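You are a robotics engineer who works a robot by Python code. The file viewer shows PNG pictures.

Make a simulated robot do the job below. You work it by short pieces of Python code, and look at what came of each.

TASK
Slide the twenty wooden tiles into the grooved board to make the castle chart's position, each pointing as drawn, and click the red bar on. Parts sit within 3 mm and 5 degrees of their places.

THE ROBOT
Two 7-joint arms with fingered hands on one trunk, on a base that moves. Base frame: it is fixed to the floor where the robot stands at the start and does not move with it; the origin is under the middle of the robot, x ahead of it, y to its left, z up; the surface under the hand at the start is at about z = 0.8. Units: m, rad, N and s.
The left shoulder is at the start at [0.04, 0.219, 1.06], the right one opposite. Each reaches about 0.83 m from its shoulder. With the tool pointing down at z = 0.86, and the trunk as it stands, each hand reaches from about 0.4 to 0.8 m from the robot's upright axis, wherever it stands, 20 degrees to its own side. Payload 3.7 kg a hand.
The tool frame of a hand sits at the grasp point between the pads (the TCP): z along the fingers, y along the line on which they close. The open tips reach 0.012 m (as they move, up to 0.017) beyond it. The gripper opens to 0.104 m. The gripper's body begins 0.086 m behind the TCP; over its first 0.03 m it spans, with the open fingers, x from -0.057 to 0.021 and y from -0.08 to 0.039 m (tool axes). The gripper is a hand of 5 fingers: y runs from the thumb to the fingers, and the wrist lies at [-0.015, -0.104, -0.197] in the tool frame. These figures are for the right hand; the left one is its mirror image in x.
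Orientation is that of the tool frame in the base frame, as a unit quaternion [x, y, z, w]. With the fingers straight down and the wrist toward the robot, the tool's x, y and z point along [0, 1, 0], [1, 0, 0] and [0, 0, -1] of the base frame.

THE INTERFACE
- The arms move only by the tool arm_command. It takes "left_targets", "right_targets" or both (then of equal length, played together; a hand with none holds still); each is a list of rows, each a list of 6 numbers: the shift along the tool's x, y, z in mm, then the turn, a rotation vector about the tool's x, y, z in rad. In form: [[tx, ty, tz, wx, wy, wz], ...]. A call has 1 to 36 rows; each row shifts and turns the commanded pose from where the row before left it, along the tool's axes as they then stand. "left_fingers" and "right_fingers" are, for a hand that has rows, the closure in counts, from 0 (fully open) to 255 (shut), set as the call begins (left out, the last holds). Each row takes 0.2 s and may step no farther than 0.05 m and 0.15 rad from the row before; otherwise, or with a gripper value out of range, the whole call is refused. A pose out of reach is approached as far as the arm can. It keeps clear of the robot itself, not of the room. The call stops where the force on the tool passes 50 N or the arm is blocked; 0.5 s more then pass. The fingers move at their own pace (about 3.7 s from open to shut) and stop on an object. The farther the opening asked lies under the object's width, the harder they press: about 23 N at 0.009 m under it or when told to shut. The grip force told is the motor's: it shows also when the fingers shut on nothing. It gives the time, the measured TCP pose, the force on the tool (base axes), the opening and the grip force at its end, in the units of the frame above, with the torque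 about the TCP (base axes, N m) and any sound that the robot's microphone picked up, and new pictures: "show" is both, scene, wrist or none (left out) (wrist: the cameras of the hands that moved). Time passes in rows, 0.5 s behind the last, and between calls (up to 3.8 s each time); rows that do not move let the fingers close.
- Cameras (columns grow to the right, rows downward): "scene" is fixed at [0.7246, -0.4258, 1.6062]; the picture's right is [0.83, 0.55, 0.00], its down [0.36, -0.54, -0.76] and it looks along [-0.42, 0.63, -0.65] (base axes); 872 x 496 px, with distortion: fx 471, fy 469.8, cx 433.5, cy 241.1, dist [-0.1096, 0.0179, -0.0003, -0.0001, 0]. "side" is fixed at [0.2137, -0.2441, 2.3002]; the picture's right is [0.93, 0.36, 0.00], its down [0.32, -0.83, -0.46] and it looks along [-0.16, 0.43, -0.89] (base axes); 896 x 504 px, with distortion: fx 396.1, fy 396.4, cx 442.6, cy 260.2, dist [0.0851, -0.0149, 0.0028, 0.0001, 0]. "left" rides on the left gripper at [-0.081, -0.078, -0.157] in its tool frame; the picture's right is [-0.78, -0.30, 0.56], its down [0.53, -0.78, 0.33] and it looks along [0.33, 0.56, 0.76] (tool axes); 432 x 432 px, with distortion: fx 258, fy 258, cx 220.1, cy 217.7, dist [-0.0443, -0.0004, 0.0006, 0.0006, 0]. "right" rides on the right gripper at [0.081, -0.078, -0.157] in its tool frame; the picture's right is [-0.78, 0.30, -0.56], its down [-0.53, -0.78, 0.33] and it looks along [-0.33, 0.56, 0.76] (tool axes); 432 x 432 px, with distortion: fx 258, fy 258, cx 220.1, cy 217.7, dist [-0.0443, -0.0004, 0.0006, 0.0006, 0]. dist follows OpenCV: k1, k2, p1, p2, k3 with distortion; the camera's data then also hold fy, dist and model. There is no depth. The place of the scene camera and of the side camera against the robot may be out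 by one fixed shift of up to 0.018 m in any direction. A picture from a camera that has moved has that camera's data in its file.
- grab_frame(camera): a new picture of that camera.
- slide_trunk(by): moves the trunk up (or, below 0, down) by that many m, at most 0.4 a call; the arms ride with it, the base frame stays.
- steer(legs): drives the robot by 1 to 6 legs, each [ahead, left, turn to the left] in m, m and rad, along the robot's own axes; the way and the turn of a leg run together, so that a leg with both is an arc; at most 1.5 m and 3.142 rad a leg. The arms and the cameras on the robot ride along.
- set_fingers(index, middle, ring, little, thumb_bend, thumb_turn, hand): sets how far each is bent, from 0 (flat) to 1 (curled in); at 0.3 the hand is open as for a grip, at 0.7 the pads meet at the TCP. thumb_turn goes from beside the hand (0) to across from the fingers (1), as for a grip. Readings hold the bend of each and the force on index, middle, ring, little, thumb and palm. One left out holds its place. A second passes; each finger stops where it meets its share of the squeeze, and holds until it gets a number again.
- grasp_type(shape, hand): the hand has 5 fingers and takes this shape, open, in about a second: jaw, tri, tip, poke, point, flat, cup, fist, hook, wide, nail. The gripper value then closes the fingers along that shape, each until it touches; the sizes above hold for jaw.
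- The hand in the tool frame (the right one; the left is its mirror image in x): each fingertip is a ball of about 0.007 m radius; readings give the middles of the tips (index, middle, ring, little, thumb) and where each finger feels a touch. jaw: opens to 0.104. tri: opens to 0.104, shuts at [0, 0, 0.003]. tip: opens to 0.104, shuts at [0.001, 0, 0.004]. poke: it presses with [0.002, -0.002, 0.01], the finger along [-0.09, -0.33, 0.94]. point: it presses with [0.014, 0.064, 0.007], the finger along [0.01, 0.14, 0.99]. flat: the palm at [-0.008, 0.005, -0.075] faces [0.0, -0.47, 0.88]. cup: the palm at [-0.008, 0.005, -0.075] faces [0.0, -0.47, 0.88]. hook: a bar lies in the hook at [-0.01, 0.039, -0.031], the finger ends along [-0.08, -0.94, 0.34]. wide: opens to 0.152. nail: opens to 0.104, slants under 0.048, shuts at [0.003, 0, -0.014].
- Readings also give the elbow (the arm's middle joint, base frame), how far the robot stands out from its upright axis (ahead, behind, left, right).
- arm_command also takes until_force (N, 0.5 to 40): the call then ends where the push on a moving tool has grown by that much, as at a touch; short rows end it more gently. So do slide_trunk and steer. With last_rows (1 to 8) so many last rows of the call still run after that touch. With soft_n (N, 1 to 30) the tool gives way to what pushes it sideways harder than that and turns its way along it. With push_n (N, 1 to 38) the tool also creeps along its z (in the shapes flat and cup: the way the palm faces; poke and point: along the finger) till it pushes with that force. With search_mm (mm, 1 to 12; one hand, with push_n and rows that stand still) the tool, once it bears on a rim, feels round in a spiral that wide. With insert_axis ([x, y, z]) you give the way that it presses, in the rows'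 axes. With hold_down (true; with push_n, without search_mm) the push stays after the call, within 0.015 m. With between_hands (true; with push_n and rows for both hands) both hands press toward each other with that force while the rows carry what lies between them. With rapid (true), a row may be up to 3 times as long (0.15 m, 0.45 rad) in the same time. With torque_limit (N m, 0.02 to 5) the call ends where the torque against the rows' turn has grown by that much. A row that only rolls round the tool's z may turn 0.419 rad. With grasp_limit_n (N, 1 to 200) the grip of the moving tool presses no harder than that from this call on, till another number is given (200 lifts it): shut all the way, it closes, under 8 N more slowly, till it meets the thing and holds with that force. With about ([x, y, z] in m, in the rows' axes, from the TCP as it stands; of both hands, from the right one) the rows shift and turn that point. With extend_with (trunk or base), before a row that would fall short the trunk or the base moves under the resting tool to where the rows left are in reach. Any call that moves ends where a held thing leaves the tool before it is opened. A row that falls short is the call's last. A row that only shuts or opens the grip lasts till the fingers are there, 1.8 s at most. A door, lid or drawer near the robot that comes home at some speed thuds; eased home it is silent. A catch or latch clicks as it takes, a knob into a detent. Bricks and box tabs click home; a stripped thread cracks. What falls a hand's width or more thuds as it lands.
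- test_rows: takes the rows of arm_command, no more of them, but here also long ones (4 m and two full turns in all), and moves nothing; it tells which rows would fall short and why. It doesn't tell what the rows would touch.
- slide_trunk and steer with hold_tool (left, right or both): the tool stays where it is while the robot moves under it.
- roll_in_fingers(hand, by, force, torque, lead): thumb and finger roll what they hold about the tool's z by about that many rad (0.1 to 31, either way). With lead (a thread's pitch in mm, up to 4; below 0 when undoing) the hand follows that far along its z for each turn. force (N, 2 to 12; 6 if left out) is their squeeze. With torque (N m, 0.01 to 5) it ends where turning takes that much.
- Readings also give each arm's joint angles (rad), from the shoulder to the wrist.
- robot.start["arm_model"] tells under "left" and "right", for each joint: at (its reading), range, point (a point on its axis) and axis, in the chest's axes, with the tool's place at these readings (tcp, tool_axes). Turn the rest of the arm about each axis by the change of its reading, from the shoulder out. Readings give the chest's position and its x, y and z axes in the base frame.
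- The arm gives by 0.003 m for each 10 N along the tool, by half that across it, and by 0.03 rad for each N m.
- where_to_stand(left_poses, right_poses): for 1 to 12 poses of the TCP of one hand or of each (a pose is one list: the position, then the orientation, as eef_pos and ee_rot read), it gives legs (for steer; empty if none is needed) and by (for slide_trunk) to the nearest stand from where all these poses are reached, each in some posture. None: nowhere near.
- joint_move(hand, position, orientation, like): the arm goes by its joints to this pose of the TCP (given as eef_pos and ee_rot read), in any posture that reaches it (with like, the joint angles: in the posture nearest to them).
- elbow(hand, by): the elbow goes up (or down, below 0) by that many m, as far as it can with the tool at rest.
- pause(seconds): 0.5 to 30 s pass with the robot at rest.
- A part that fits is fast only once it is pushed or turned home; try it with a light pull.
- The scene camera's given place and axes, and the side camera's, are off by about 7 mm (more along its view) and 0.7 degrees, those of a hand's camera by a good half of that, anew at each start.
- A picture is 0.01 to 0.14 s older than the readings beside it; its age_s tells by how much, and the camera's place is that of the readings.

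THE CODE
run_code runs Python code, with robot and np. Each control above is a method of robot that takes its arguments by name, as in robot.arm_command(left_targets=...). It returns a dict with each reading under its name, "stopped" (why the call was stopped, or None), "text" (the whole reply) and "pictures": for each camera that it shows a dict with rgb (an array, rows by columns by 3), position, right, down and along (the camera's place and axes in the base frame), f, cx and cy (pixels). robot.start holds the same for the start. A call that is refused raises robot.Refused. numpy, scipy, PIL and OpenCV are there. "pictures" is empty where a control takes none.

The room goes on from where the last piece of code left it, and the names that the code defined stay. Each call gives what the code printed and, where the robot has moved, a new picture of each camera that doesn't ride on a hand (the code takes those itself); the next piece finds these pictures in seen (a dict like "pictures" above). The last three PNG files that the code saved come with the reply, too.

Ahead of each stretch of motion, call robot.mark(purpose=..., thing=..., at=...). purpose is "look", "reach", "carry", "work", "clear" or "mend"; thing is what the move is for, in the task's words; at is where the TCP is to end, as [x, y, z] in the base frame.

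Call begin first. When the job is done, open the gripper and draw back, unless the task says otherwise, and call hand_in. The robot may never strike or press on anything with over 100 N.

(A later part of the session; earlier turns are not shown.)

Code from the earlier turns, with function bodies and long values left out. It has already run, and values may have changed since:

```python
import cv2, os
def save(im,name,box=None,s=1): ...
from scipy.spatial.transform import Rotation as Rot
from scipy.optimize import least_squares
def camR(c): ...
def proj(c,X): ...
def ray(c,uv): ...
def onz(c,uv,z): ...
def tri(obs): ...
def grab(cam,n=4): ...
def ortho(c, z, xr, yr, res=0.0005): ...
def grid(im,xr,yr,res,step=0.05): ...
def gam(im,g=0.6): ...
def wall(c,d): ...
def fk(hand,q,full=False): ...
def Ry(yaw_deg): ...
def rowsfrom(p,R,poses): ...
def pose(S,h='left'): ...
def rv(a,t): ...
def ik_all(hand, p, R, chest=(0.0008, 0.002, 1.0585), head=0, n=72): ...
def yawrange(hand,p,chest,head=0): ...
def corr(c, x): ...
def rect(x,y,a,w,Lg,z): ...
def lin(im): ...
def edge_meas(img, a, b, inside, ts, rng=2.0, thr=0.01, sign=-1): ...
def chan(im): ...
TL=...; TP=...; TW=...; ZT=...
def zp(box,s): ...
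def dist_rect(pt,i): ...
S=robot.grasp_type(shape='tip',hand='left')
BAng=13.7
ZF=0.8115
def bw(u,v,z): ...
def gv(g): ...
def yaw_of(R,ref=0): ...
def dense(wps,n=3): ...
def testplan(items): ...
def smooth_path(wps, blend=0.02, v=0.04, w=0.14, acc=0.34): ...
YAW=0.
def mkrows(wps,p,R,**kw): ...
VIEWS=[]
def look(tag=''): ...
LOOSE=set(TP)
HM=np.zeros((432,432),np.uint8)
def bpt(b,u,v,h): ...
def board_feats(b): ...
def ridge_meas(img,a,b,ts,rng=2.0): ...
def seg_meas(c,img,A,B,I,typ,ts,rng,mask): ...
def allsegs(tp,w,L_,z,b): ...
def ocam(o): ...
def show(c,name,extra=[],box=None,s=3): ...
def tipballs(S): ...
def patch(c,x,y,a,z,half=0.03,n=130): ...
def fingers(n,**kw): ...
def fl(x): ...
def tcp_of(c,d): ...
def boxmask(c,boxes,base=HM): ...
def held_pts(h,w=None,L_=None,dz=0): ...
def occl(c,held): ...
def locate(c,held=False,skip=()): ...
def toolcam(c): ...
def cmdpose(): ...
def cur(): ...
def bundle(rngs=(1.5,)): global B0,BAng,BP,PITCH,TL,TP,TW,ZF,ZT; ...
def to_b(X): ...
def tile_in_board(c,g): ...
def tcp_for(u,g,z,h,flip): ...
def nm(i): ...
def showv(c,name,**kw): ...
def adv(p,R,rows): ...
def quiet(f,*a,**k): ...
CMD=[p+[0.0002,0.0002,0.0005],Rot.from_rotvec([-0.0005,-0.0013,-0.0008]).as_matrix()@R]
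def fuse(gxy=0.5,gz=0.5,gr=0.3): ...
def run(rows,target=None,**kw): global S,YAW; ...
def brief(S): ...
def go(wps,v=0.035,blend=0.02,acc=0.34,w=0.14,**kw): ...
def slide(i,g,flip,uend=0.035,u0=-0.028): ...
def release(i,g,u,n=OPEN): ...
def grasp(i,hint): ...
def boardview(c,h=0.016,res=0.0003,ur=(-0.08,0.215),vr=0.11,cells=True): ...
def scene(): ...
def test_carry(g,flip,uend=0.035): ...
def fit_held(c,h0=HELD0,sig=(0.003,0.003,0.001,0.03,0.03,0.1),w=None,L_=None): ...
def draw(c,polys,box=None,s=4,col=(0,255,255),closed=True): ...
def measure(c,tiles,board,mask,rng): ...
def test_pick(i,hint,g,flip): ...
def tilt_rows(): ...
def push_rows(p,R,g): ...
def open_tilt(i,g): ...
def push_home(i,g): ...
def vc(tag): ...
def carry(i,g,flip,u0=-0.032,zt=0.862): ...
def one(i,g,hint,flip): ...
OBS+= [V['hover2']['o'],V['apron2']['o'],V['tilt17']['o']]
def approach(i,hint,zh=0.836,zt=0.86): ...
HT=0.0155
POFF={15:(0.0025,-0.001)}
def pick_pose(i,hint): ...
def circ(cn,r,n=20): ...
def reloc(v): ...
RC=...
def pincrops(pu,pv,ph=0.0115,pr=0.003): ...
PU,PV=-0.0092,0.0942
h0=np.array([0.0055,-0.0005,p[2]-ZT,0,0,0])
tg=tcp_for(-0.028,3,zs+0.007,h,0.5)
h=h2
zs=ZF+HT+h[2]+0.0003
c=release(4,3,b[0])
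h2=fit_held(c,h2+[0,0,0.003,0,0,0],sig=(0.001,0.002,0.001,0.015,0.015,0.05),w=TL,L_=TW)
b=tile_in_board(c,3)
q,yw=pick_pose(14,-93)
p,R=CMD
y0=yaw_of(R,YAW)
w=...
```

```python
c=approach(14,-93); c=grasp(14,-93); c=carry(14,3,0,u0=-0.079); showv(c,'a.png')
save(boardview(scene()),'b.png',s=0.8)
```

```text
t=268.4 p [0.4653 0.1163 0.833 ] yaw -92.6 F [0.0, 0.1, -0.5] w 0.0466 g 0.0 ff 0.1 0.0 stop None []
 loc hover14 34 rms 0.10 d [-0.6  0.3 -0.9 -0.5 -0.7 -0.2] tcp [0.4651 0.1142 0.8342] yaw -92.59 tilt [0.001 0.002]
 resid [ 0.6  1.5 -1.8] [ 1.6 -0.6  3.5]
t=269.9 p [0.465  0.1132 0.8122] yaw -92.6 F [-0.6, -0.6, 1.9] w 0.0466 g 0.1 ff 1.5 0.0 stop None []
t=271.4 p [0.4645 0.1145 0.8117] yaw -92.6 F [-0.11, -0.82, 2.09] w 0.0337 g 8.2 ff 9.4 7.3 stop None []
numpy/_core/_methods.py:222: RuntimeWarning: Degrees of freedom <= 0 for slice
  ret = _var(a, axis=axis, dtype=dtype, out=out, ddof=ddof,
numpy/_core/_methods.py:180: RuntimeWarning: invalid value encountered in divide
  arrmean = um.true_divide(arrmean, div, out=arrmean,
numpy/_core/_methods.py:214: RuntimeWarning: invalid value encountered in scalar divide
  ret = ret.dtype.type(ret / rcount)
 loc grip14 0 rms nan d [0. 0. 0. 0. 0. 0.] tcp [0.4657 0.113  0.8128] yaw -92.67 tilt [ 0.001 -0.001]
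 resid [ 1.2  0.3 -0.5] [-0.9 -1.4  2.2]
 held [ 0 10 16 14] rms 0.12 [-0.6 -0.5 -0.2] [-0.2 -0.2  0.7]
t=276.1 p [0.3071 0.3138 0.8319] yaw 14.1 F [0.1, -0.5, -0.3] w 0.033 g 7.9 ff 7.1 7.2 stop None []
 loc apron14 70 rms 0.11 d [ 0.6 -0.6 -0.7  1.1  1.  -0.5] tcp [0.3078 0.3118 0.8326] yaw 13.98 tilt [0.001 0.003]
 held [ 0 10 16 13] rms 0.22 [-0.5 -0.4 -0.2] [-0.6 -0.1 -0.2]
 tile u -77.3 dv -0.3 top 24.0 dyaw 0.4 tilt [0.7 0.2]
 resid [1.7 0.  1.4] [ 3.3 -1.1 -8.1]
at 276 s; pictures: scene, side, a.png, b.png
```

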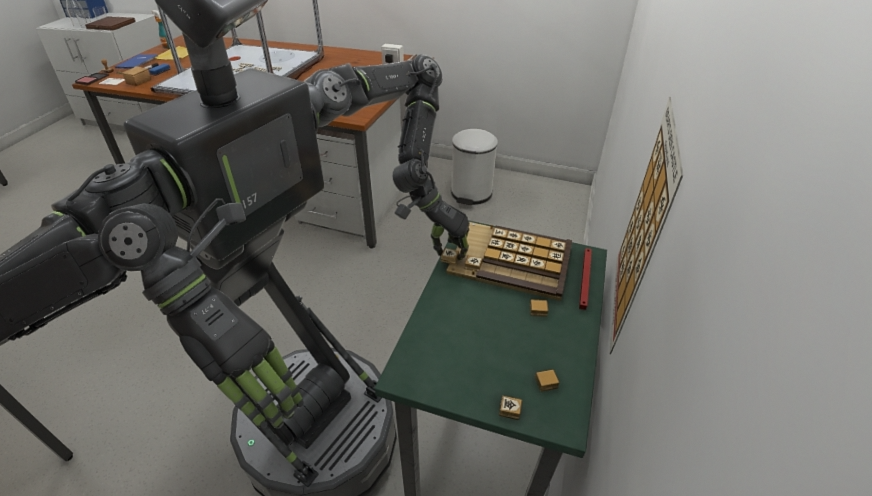

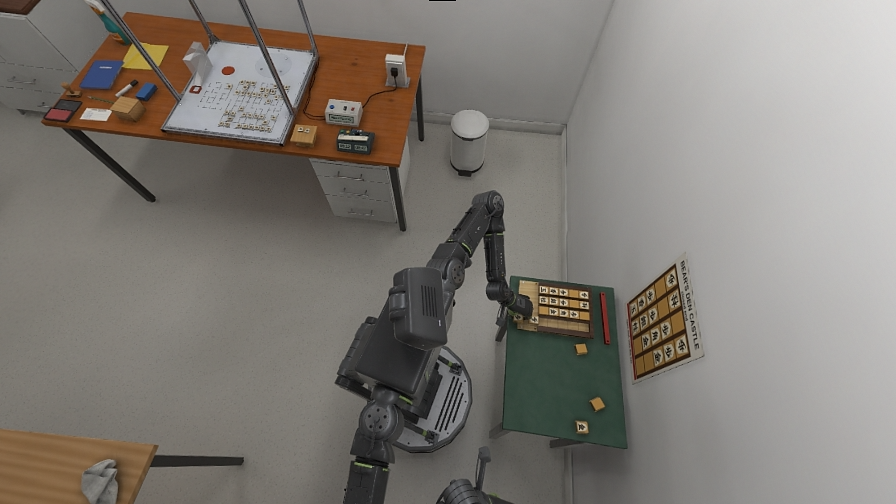

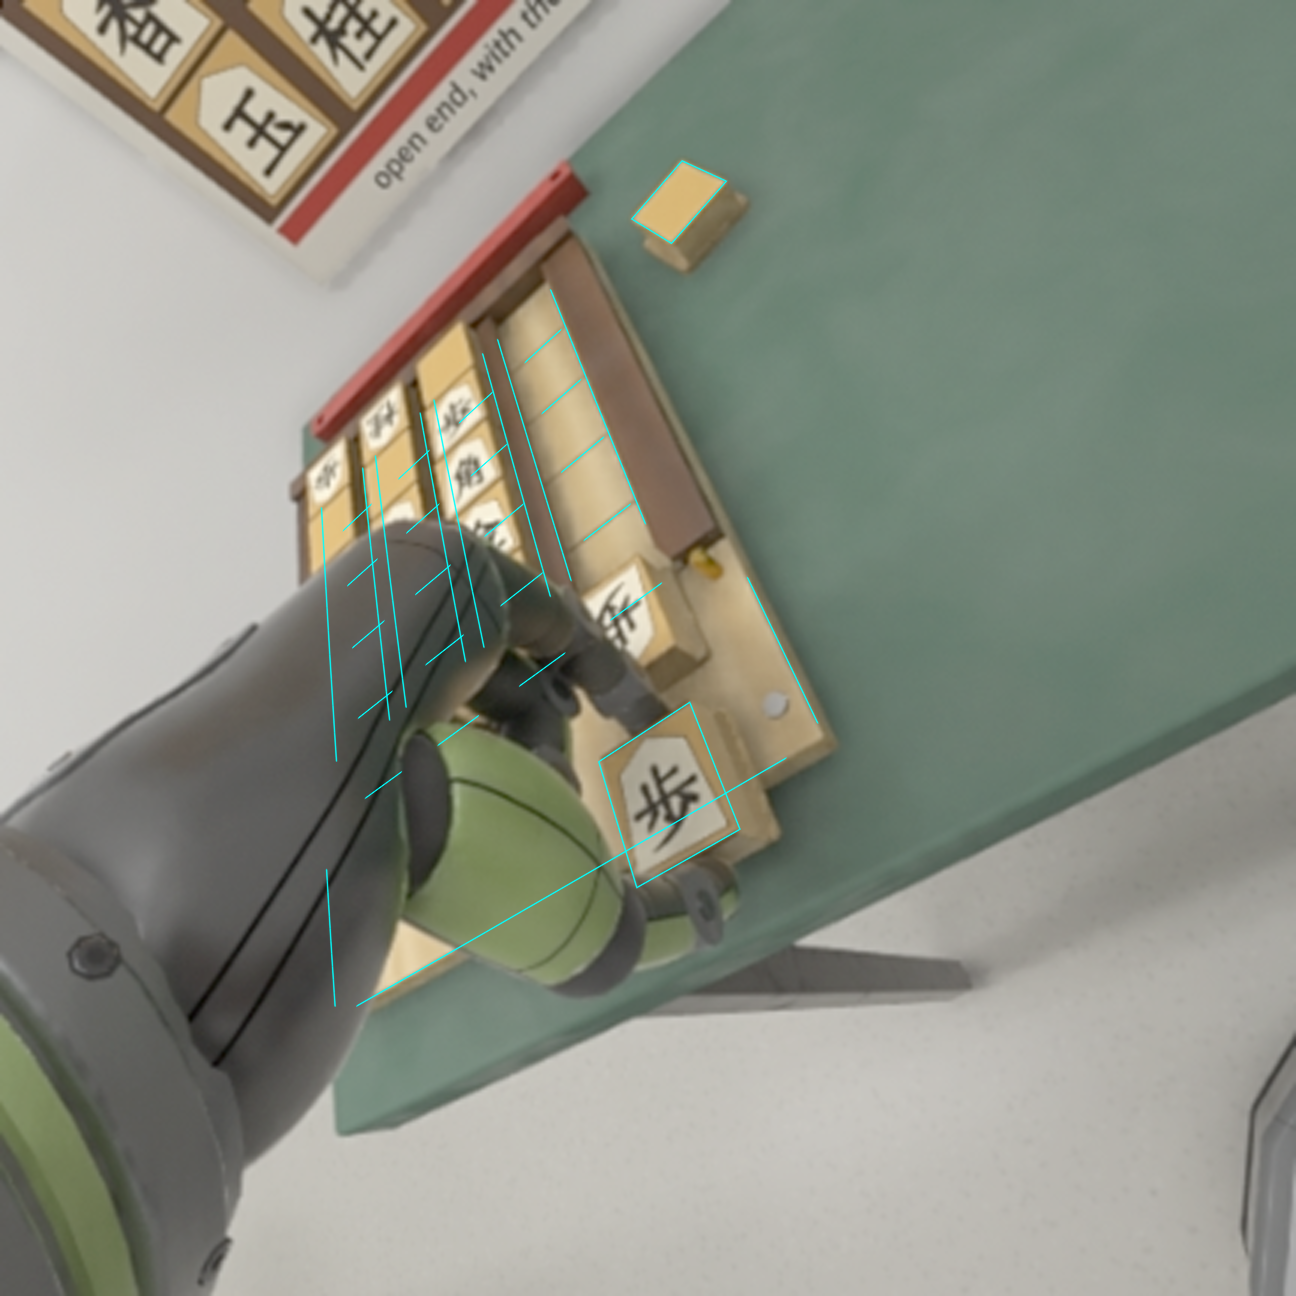

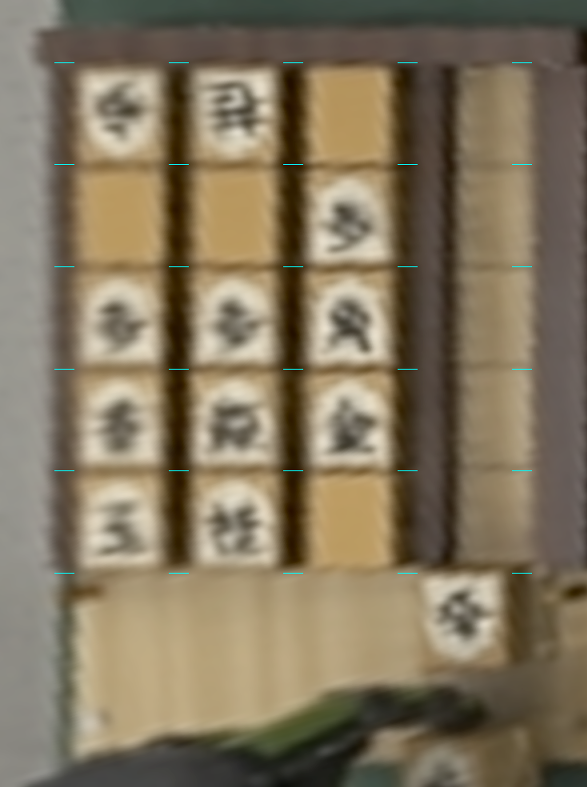

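```python
c=slide(14,3,0,uend=0.035,u0=-0.075); showv(c,'a.png',s=2)
```

```text
t=281.6 p [0.4193 0.3409 0.8245] yaw 13.6 F [-0.9, 0.8, 2.0] w 0.0328 g 8.0 ff 9.8 7.6 stop None []
 loc in14 52 rms 0.13 d [-0.6  0.2  0.9 -0.4 -0.4  0.7] tcp [0.4189 0.3389 0.8249] yaw 13.45 tilt [0.003 0.003]
 held [ 0  9 16 13] rms 0.15 [-0.5 -0.6 -0.2] [-1.   0.2 -0. ]
 tile u 36.8 dv -0.3 top 16.3 dyaw -0.3 tilt [1.1 0.6]
 resid [2.  0.1 0.3] [ 2.5 -2.8 -1.7]
at 282 s; pictures: scene, side, a.png
```

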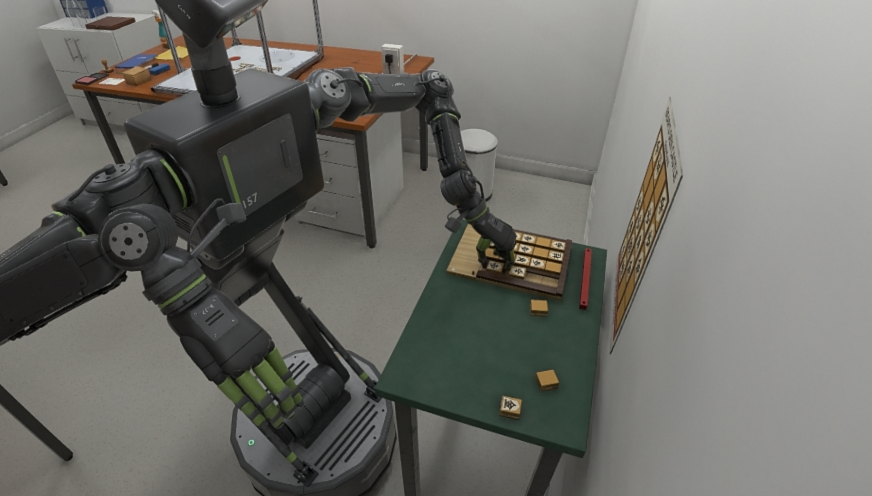

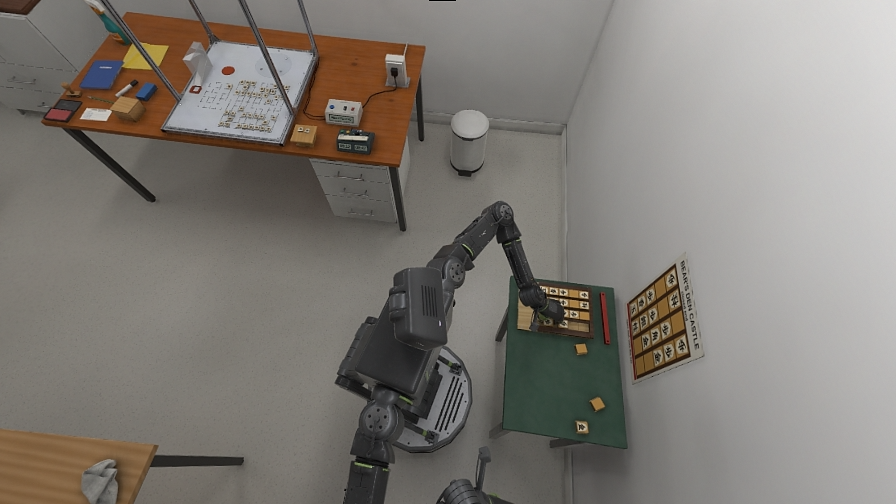

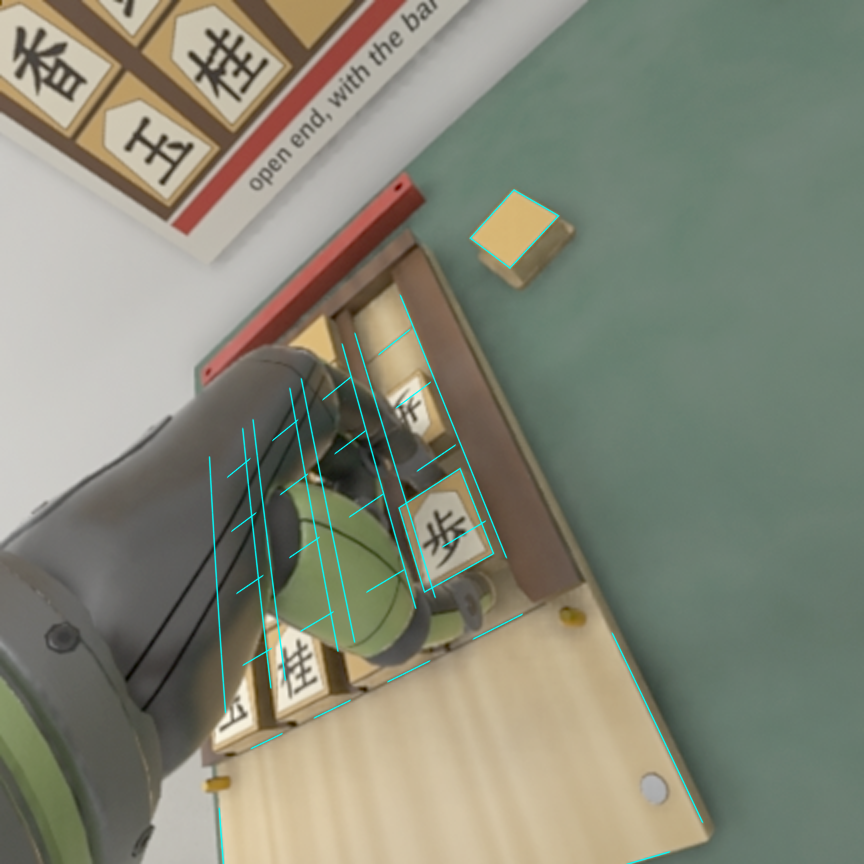

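```python
import warnings; warnings.filterwarnings('ignore')
def pick_pose(i,hint):
    yw=(TP[i][2]-hint+45)%90-45+hint; o=POFF.get(i,(0,0)); return np.array([*TP[i][:2],ZT+0.0004])+Ry(yw)@[o[0],0.0006+o[1],0],yw
release(14,3,c['b'][0])
one(5,3,18,0)
one(3,3,44,0)
```

```text
t=283.4 p [0.4172 0.3401 0.8277] yaw 13.6 F [-0.2, 0.0, 0.5] w 0.0463 g 0.0 ff 0.0 0.0 stop None []
 resid [ 0.1  0.1 -0.4] [ 2.5 -0.1 -0.3]
every row is in reach
t=286.9 p [0.6169 0.0309 0.8345] yaw 18.8 F [-0.5, 0.4, -0.1] w 0.0463 g 0.1 ff 0.1 0.0 stop None []
 loc hover5 23 rms 0.10 d [ 0.4  0.1 -0.3 -0.2  0.2  0. ] tcp [0.6168 0.0297 0.835 ] yaw 18.60 tilt [-0.005  0.006]
 resid [ 2.8  1.1 -1. ] [5.6 4.8 0.7]
t=288.7 p [0.6134 0.0284 0.8125] yaw 18.8 F [0.2, -0.6, 0.4] w 0.046 g 0.1 ff 0.4 0.0 stop None []
t=290.2 p [0.6129 0.0283 0.8121] yaw 18.8 F [0.41, 0.18, 0.91] w 0.0326 g 8.2 ff 7.7 7.1 stop None []
 loc grip5 0 rms nan d [0. 0. 0. 0. 0. 0.] tcp [0.6129 0.0277 0.8139] yaw 18.70 tilt [-0.001 -0.003]
 resid [-1.1 -0.8  0.5] [-2.5  0.7  2.5]
 held [ 0  9 16 14] rms 0.16 [ 0.2 -0.2  0.9] [-1.  -0.1  0.6]
every row is in reach
t=294.4 p [0.3496 0.3249 0.8319] yaw 14.7 F [1.2, 0.4, 0.3] w 0.0322 g 8.8 ff 7.0 7.1 stop None []
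 loc apron5 59 rms 0.12 d [ 0.   0.5 -0.7 -0.2  0.1 -0.9] tcp [0.3509 0.3229 0.8328] yaw 14.66 tilt [-0.004 -0.002]
 held [ 0  9 16 13] rms 0.21 [ 0.2 -0.3  0.9] [-1.4  0.1 -0.1]
 tile u -32.6 dv 0.9 top 23.2 dyaw 1.0 tilt [1.1 0.3]
 resid [-0.8  0.8  0.6] [-2.   4.   5.5]
t=298.0 p [0.4165 0.3404 0.8247] yaw 13.8 F [0.6, -0.2, 1.6] w 0.0323 g 7.7 ff 9.0 7.6 stop None []
 loc in5 50 rms 0.15 d [-0.3 -0.3  1.2  0.3 -0.1 -0.5] tcp [0.4165 0.3385 0.825 ] yaw 13.79 tilt [0.003 0.003]
 held [ 0 10 16 13] rms 0.13 [0.1 0.  0.8] [-1.6  0.3  0. ]
 tile u 35.0 dv 0.4 top 15.3 dyaw -0.0 tilt [1.7 0.9]
 resid [-0.4  0.4 -0.7] [ 3.3 -3.5  2.4]
t=299.6 p [0.4168 0.3408 0.825 ] yaw 13.9 F [0.5, -0.1, 0.6] w 0.0463 g 0.1 ff 0.0 0.0 stop None []
 resid [ 0.   0.3 -0.9] [ 0.2 -0.4  0.5]
every row is in reach
t=303.3 p [0.6485 0.1241 0.8365] yaw 43.5 F [-0.3, -0.2, 0.3] w 0.046 g 0.1 ff 0.1 0.0 stop None []
 loc hover3 23 rms 0.07 d [-0.6 -0.2 -0.3  0.1 -0.4  0.1] tcp [0.6501 0.1228 0.8373] yaw 43.48 tilt [-0.002 -0.003]
 resid [1.9 1.9 1.3] [-3.2  2.  -3.4]
t=304.3 p [0.6442 0.12   0.8119] yaw 43.5 F [1.0, -0.2, 0.2] w 0.046 g 0.0 ff 0.0 0.0 stop None []
t=305.8 p [0.644  0.1202 0.8119] yaw 43.5 F [0.27, 0.08, -0.03] w 0.031 g 8.4 ff 7.4 7.3 stop None []
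 loc grip3 0 rms nan d [0. 0. 0. 0. 0. 0.] tcp [0.6468 0.1199 0.8137] yaw 43.41 tilt [-0.004 -0.002]
 resid [-1.4 -1.   0.3] [-1.9  4.1 -4.6]
 held [ 0 10 16 14] rms 0.19 [-0.5 -0.3  0.7] [ 0.5 -0.3 -1. ]
every row is in reach
t=309.8 p [0.3499 0.3207 0.8312] yaw 12.9 F [0.2, -0.3, 0.0] w 0.0325 g 7.4 ff 7.7 7.7 stop None []
 loc apron3 52 rms 0.11 d [-0.2 -0.4  0.2 -0.   0.  -0.2] tcp [0.3503 0.3194 0.8317] yaw 12.91 tilt [0.001 0.   ]
 held [ 0 10 16 14] rms 0.15 [-1.2 -0.7  0.7] [ 0.  -0.2 -0.8]
 tile u -34.5 dv -3.7 top 22.1 dyaw -0.1 tilt [ 0.1 -0.2]
 resid [-1.3 -3.4 -0.4] [ 0.1 -0.9  1.5]
t=313.1 p [0.4116 0.3385 0.8244] yaw 12.9 F [-0.7, -1.0, 2.5] w 0.0325 g 8.0 ff 9.7 8.1 stop None []
 loc in3 46 rms 0.10 d [ 0.4  1.  -1.8 -0.9  0.3  0.9] tcp [0.4117 0.3379 0.8249] yaw 12.82 tilt [ 0.002 -0.003]
 held [ 0 10 16 14] rms 0.09 [-0.6 -0.1  0.7] [ 0.1 -0.1 -0.1]
 tile u 30.1 dv 0.3 top 15.4 dyaw -0.8 tilt [ 0.  -0.3]
 resid [-1.4 -0.7 -0.6] [-2.9 -1.6 -2.7]
t=314.8 p [0.4127 0.3387 0.8265] yaw 12.9 F [0.6, 0.0, -0.4] w 0.0457 g 0.1 ff 0.1 0.0 stop None []
 resid [-0.3 -0.9 -1.1] [-0.3  0.5 -1.1]
at 315 s; pictures: scene, side, t5.png, t3.png
```

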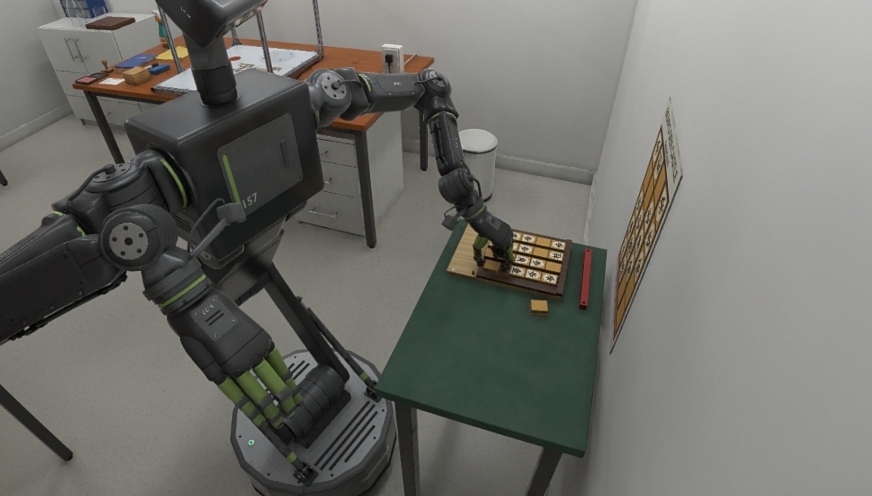

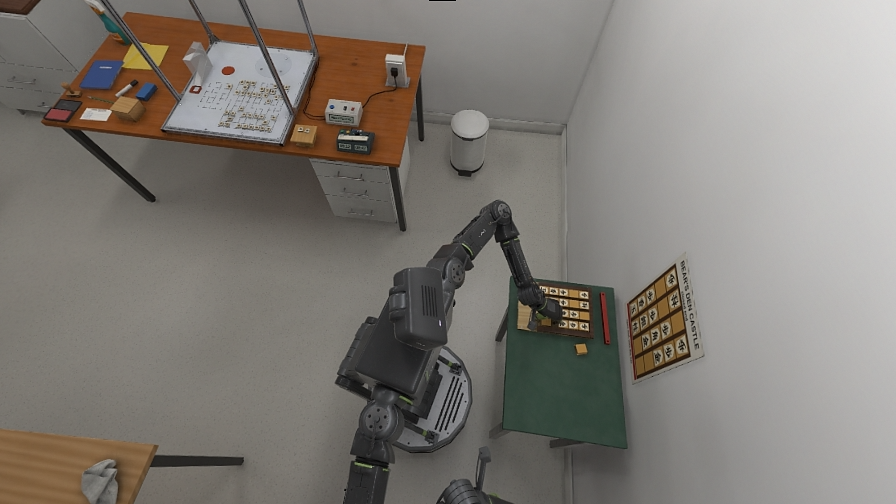

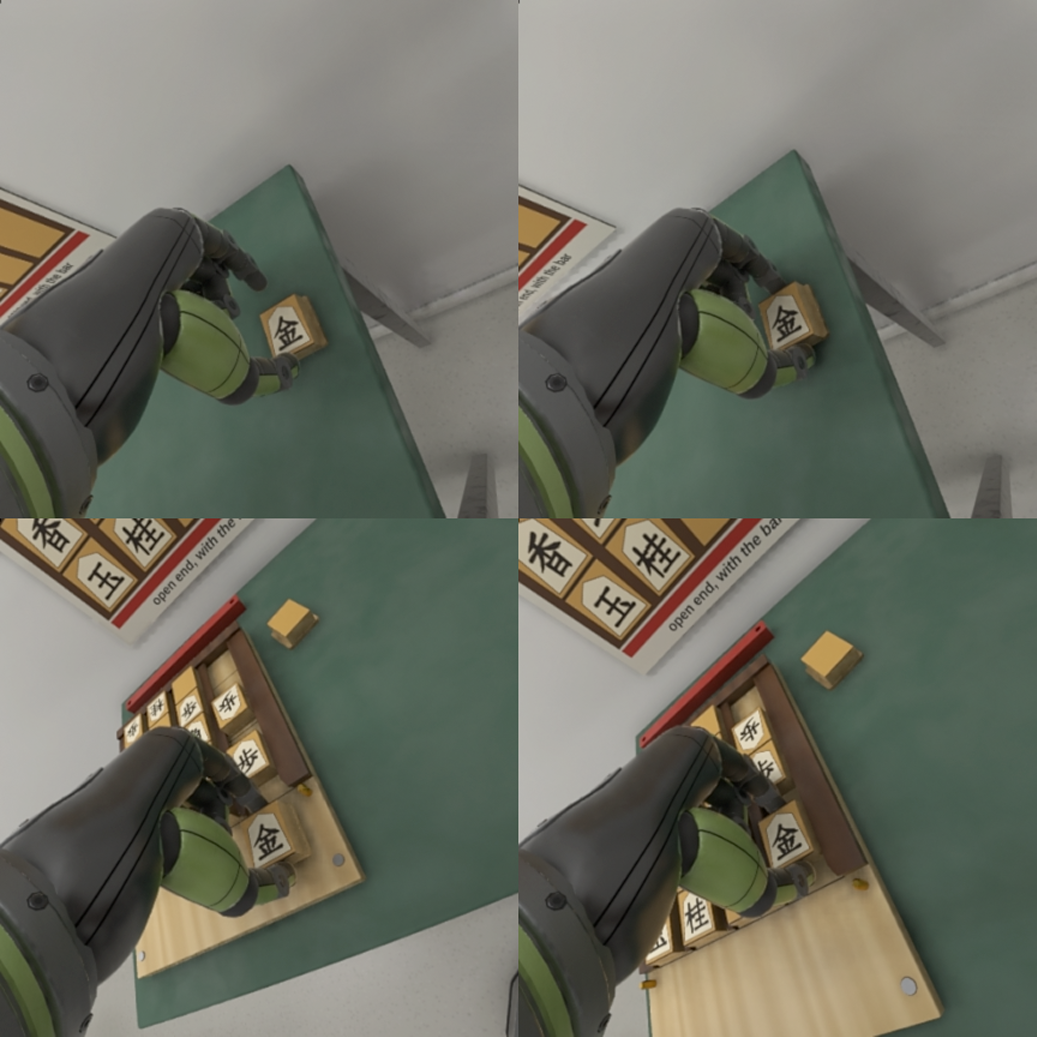

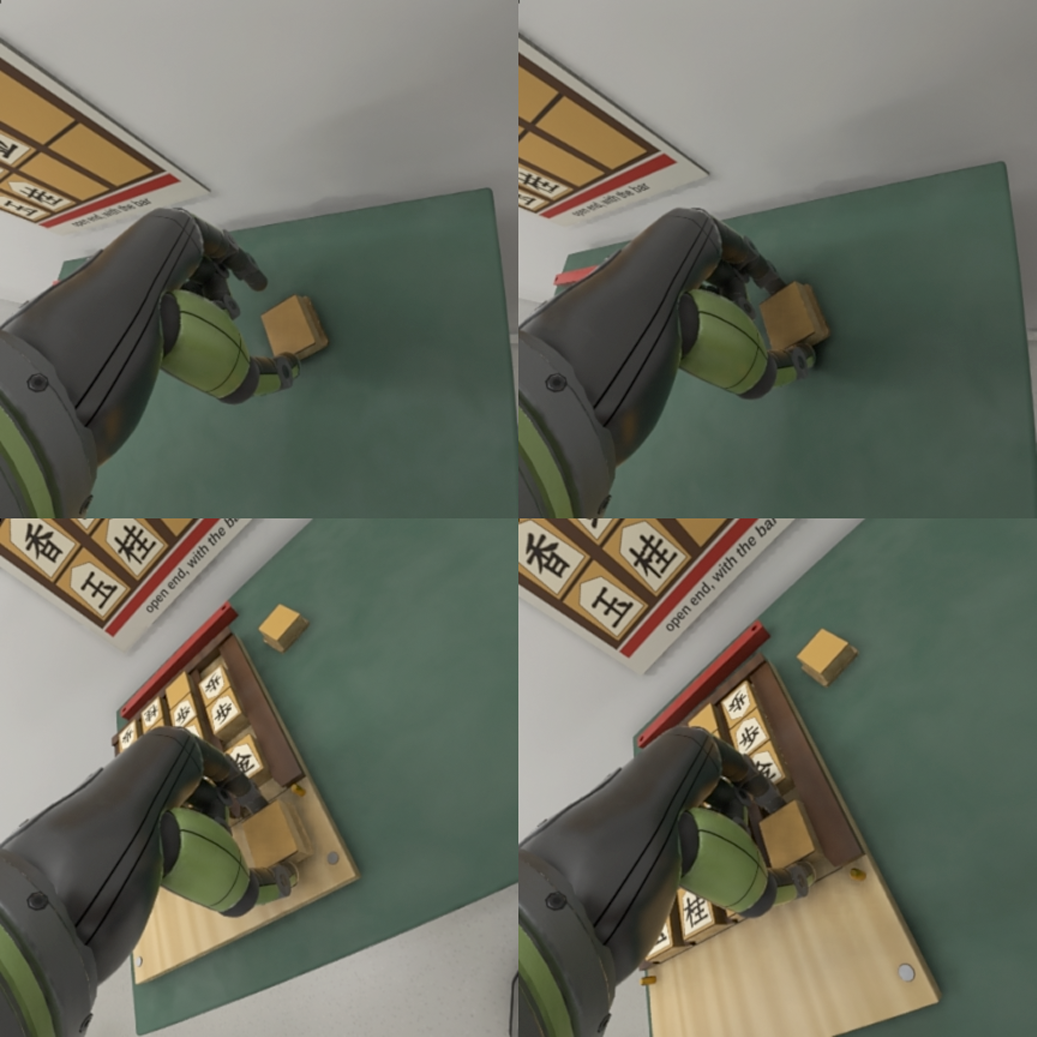

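```python
one(7,3,27,0)
save(np.hstack([boardview(scene()),boardview(ocam(VIEWS[-1]['o']))]),'b.png',s=0.8)
```

```text
every row is in reach
t=317.0 p [0.5561 0.2907 0.8352] yaw 27.3 F [0.6, 0.4, -0.1] w 0.0457 g 0.0 ff 0.1 0.1 stop None []
 loc hover7 26 rms 0.07 d [ 0.1 -0.5 -0.2  0.3 -0.   0. ] tcp [0.5573 0.2898 0.8364] yaw 27.30 tilt [0.002 0.005]
 resid [-0.5  0.8  0.4] [ 5.1 -2.5 -2.3]
t=317.8 p [0.5577 0.291  0.8135] yaw 27.3 F [-0.1, -0.2, 0.4] w 0.0457 g 0.0 ff 0.0 0.1 stop None []
t=319.1 p [0.5577 0.291  0.8137] yaw 27.3 F [0.1, -0.26, 0.35] w 0.0324 g 7.2 ff 8.2 8.3 stop None []
 loc grip7 0 rms nan d [0. 0. 0. 0. 0. 0.] tcp [0.5578 0.2891 0.8138] yaw 27.30 tilt [0.003 0.005]
 resid [-0.1  0.   0.4] [ 5.4 -2.8 -2.3]
 held [ 0  9 16 14] rms 0.13 [-0.  -0.4  0.8] [0.4 0.1 0. ]
every row is in reach
t=321.8 p [0.349  0.3232 0.8323] yaw 14.1 F [0.1, -0.3, 0.0] w 0.0324 g 8.1 ff 8.5 8.4 stop None []
 loc apron7 19 rms 0.11 d [ 0.4  0.3 -0.  -0.5  0.2 -0.7] tcp [0.3491 0.3222 0.8331] yaw 14.01 tilt [-0.006 -0.004]
 held [ 0 10 16 14] rms 0.13 [ 0.  -0.2  0.9] [ 0.8  0.1 -0.6]
 tile u -34.6 dv 0.5 top 23.5 dyaw 0.8 tilt [-1.2 -0.3]
 resid [-0.8  0.3  1. ] [-3.7  6.3  3.6]
t=323.7 p [0.3751 0.3297 0.8249] yaw 13.6 F [-0.1, 0.6, 0.1] w 0.0327 g 8.1 ff 8.4 8.5 stop None []
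 loc in7 31 rms 0.13 d [ 0.   0.8 -0.7 -1.1 -0.3 -0.6] tcp [0.3765 0.3283 0.825 ] yaw 13.54 tilt [-0.006 -0.002]
 held [ 0  9 16 14] rms 0.09 [ 0.1 -0.4  0.8] [ 0.5  0.2 -0.3]
 tile u -6.6 dv 0.0 top 15.4 dyaw 0.0 tilt [-0.9 -0.1]
 resid [-0.4 -0.1 -0.6] [-2.2  6.4  5.5]
every row is in reach
t=326.7 p [0.3746 0.3294 0.8361] yaw 13.6 F [0.2, -1.1, -0.5] w 0.0466 g 0.1 ff 0.0 0.0 stop None []
 loc tilt7 33 rms 0.08 d [ 0.3  1.4 -1.  -0.8  0.1  0.1] tcp [0.3738 0.3292 0.8353] yaw 13.61 tilt [0.261 0.059]
 resid [-0.3  1.4 -1.3] [-3.1 -3.1  4.1]
t=328.8 p [0.4063 0.3361 0.8361] yaw 13.6 F [-0.4, -0.4, -0.5] w 0.0471 g 0.1 ff 0.0 0.8 stop None []
 loc home7 12 rms 0.08 d [-0.5 -0.5  0.2  0.2 -0.4  0.2] tcp [0.4067 0.3347 0.8362] yaw 13.38 tilt [0.259 0.058]
 resid [ 0.  -0.9  0.6] [-1.8 -0.1 -0.9]
 thumb [ -3.6723 -65.2074  13.3581] [None, None, None, None, [0.0, -0.0244, 0.0054]]
at 329 s; pictures: scene, side, t7.png, b.png
```

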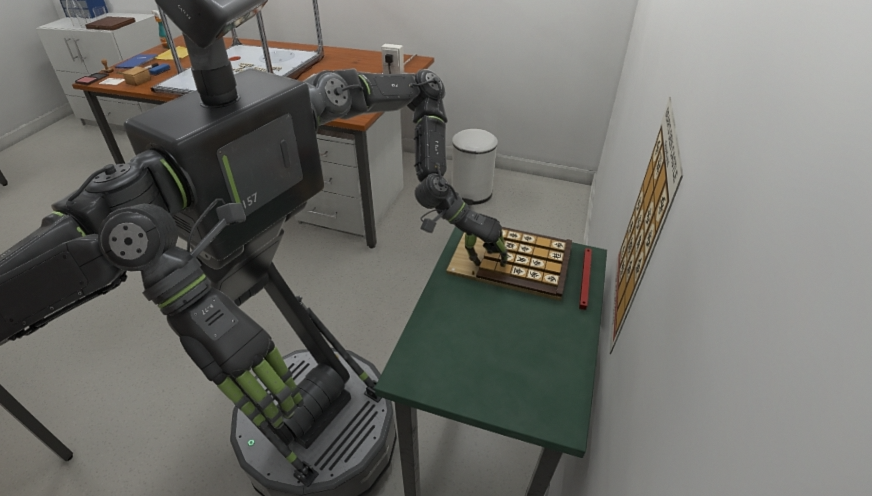

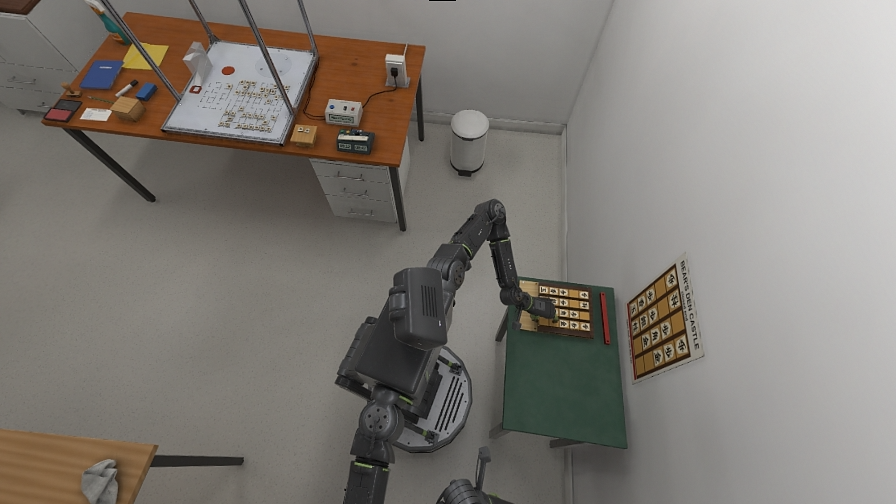

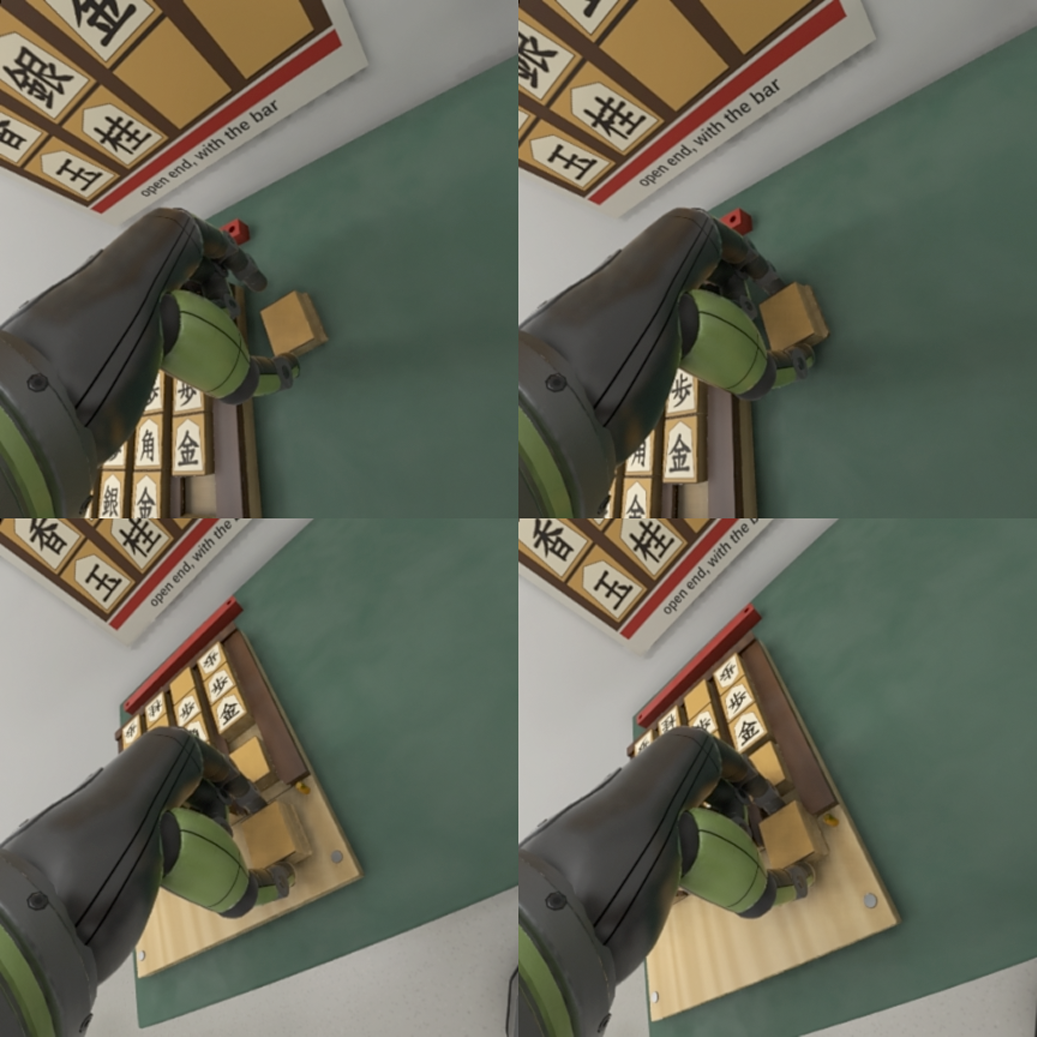

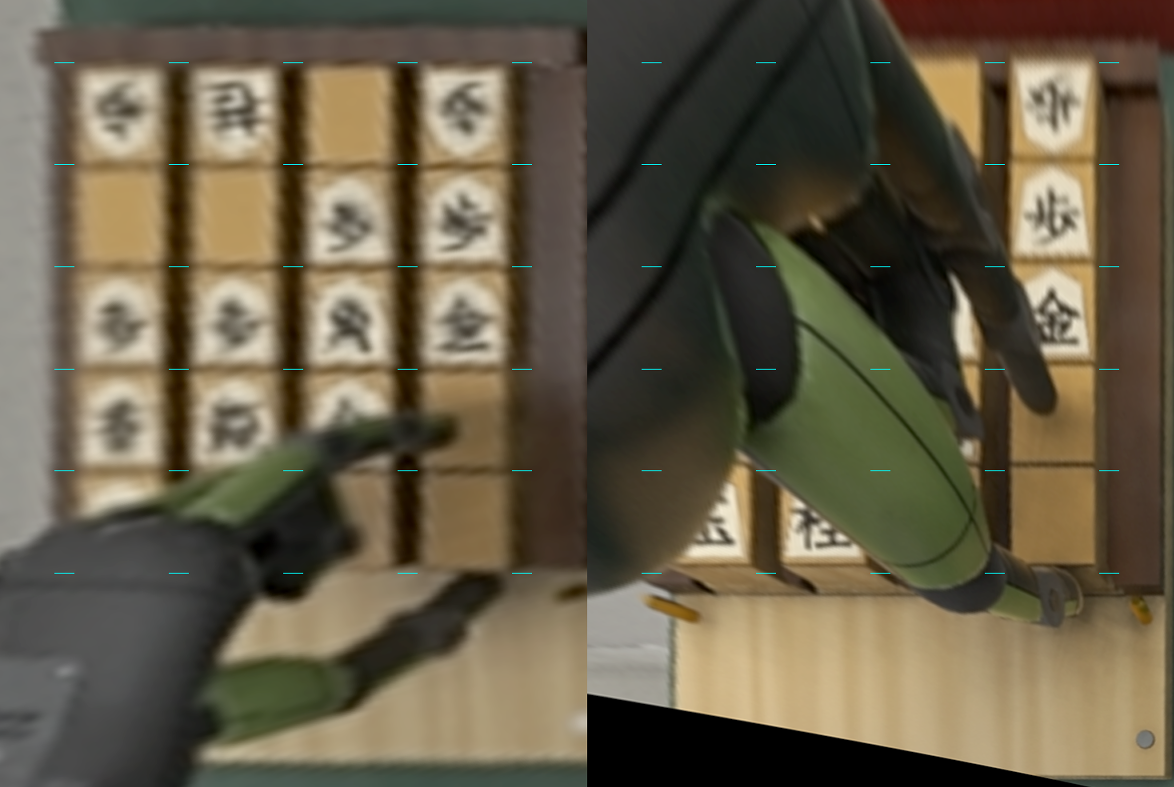

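```python
V={v['tag']:v for v in VIEWS}
h13=[v for v in VIEWS if v['tag']=='hover13'][0]
RC['h13']=reloc(h13)
for t in ['hover18','hover1','in9','home17','in18','apron18','in20','in10','apron6','in6','apron4','in4','home15','apron14','in14','in5','in2','in1','apron1']: RC[t]=reloc(V[t])
RC['scene1']=ocam(OBS[0]); RC['side1']=ocam(OBS[1])
def red(im): return (im[...,0]/255.-im[...,1]/255.)/(im[...,0]/255.+im[...,1]/255.+0.1)
SG=np.array([[a,b,c] for a in(-1,1) for b in(-1,1) for c in(0,-1)])
def bar_pts(x,dim):  # x: top centre xyz + rotvec (in board axes); dim: width(u), length(v), height
    Rb=rv([0,0,1],np.radians(BAng))@Rot.from_rotvec(x[3:6]).as_matrix()
    return (SG*[dim[0]/2,dim[1]/2,dim[2]])@Rb.T+x[:3],Rb
def bar_meas(c,x,dim,mask,rng):
    Pq,Rb=bar_pts(x,dim); img=red(c['rgb']); pc=(Pq-c['position'])@camR(c).T; n2=(pc[:,:2]/np.maximum(pc[:,2:],1e-3)).astype(np.float32)
    hl=cv2.convexHull(n2*1000,returnPoints=False)[:,0]; rows=[]
    for a,b in zip(hl,np.roll(hl,-1)):
        L_=np.linalg.norm(Pq[a]-Pq[b]); ts=np.linspace(.03,.97,40) if L_>0.1 else np.linspace(.2,.8,6)
        for t,px,n in seg_meas(c,img,Pq[a],Pq[b],Pq.mean(0),2,ts,rng,mask): rows.append([a,b,t,*px,*n])
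    return np.array(rows).reshape(-1,7)
def bar_res(c,m,x,dim):
    Pq,_=bar_pts(x,dim); X=Pq[m[:,0].astype(int)]*(1-m[:,2:3])+Pq[m[:,1].astype(int)]*m[:,2:3]
    return ((proj(c,X)-m[:,3:5])*m[:,5:7]).sum(1)
def rob(r_,k): return np.sign(r_)*np.sqrt(np.log1p((r_/k)**2))*k
XB=np.array([0.617,0.442,0.814,0,0,0.03]); DIM=np.array([0.016,0.205,0.018])
bt=['h13','hover18','hover1','scene1','side1','in11','in16']
for rng in (4,3,2,1.5):
    Ms=[bar_meas(RC[t],XB,DIM,None if t[0]=='s' else HM,rng) for t in bt]
    un=lambda y:(np.r_[y[:3],0,0,y[3]],y[4:])
    s=least_squares(lambda y:np.concatenate([rob(bar_res(RC[t],m,*un(y)),rng/5) for t,m in zip(bt,Ms)]),np.r_[XB[:3],XB[5],DIM],x_scale='jac'); XB,DIM=un(s.x)
    print(XB,DIM,np.std(s.fun))
print(to_b(XB[:3]),ZT,ZF)
def bar_polys(x,dim):
    Pq,Rb=bar_pts(x,dim); out=[Pq[[0,2,6,4]],Pq[[1,3,7,5]]]+[Pq[[i,i+1]] for i in (0,2,4,6)]
    return out+[circ(x[:3]+Rb@[0,sg*PV,0],0.003) for sg in(1,-1)]
save(draw(RC['h13'],bar_polys(XB,DIM),(150,45,300,185),8),'a.png')
save(np.hstack([draw(RC['h13'],[],(255,50,295,90),14),draw(RC['h13'],[],(155,140,195,180),14)]),'b.png')
save(draw(RC['scene1'],bar_polys(XB,DIM),(555,235,615,320),11),'c.png')
```

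```text
[0.6164 0.4419 0.8128 0.     0.     0.032 ] [0.0167 0.2028 0.0147] 0.32604548742394873
[0.6164 0.4419 0.8128 0.     0.     0.0319] [0.0169 0.2026 0.0147] 0.2913198032339598
[0.6165 0.4419 0.8127 0.     0.     0.0321] [0.0171 0.2024 0.0145] 0.23295117508561983
[0.6166 0.4419 0.8126 0.     0.     0.0322] [0.0173 0.2022 0.0144] 0.208260397774072
[ 0.254  -0.0112  0.0037] 0.8129870091601394 0.8088061087386509
at 329 s; pictures: a.png, b.png, c.png
```

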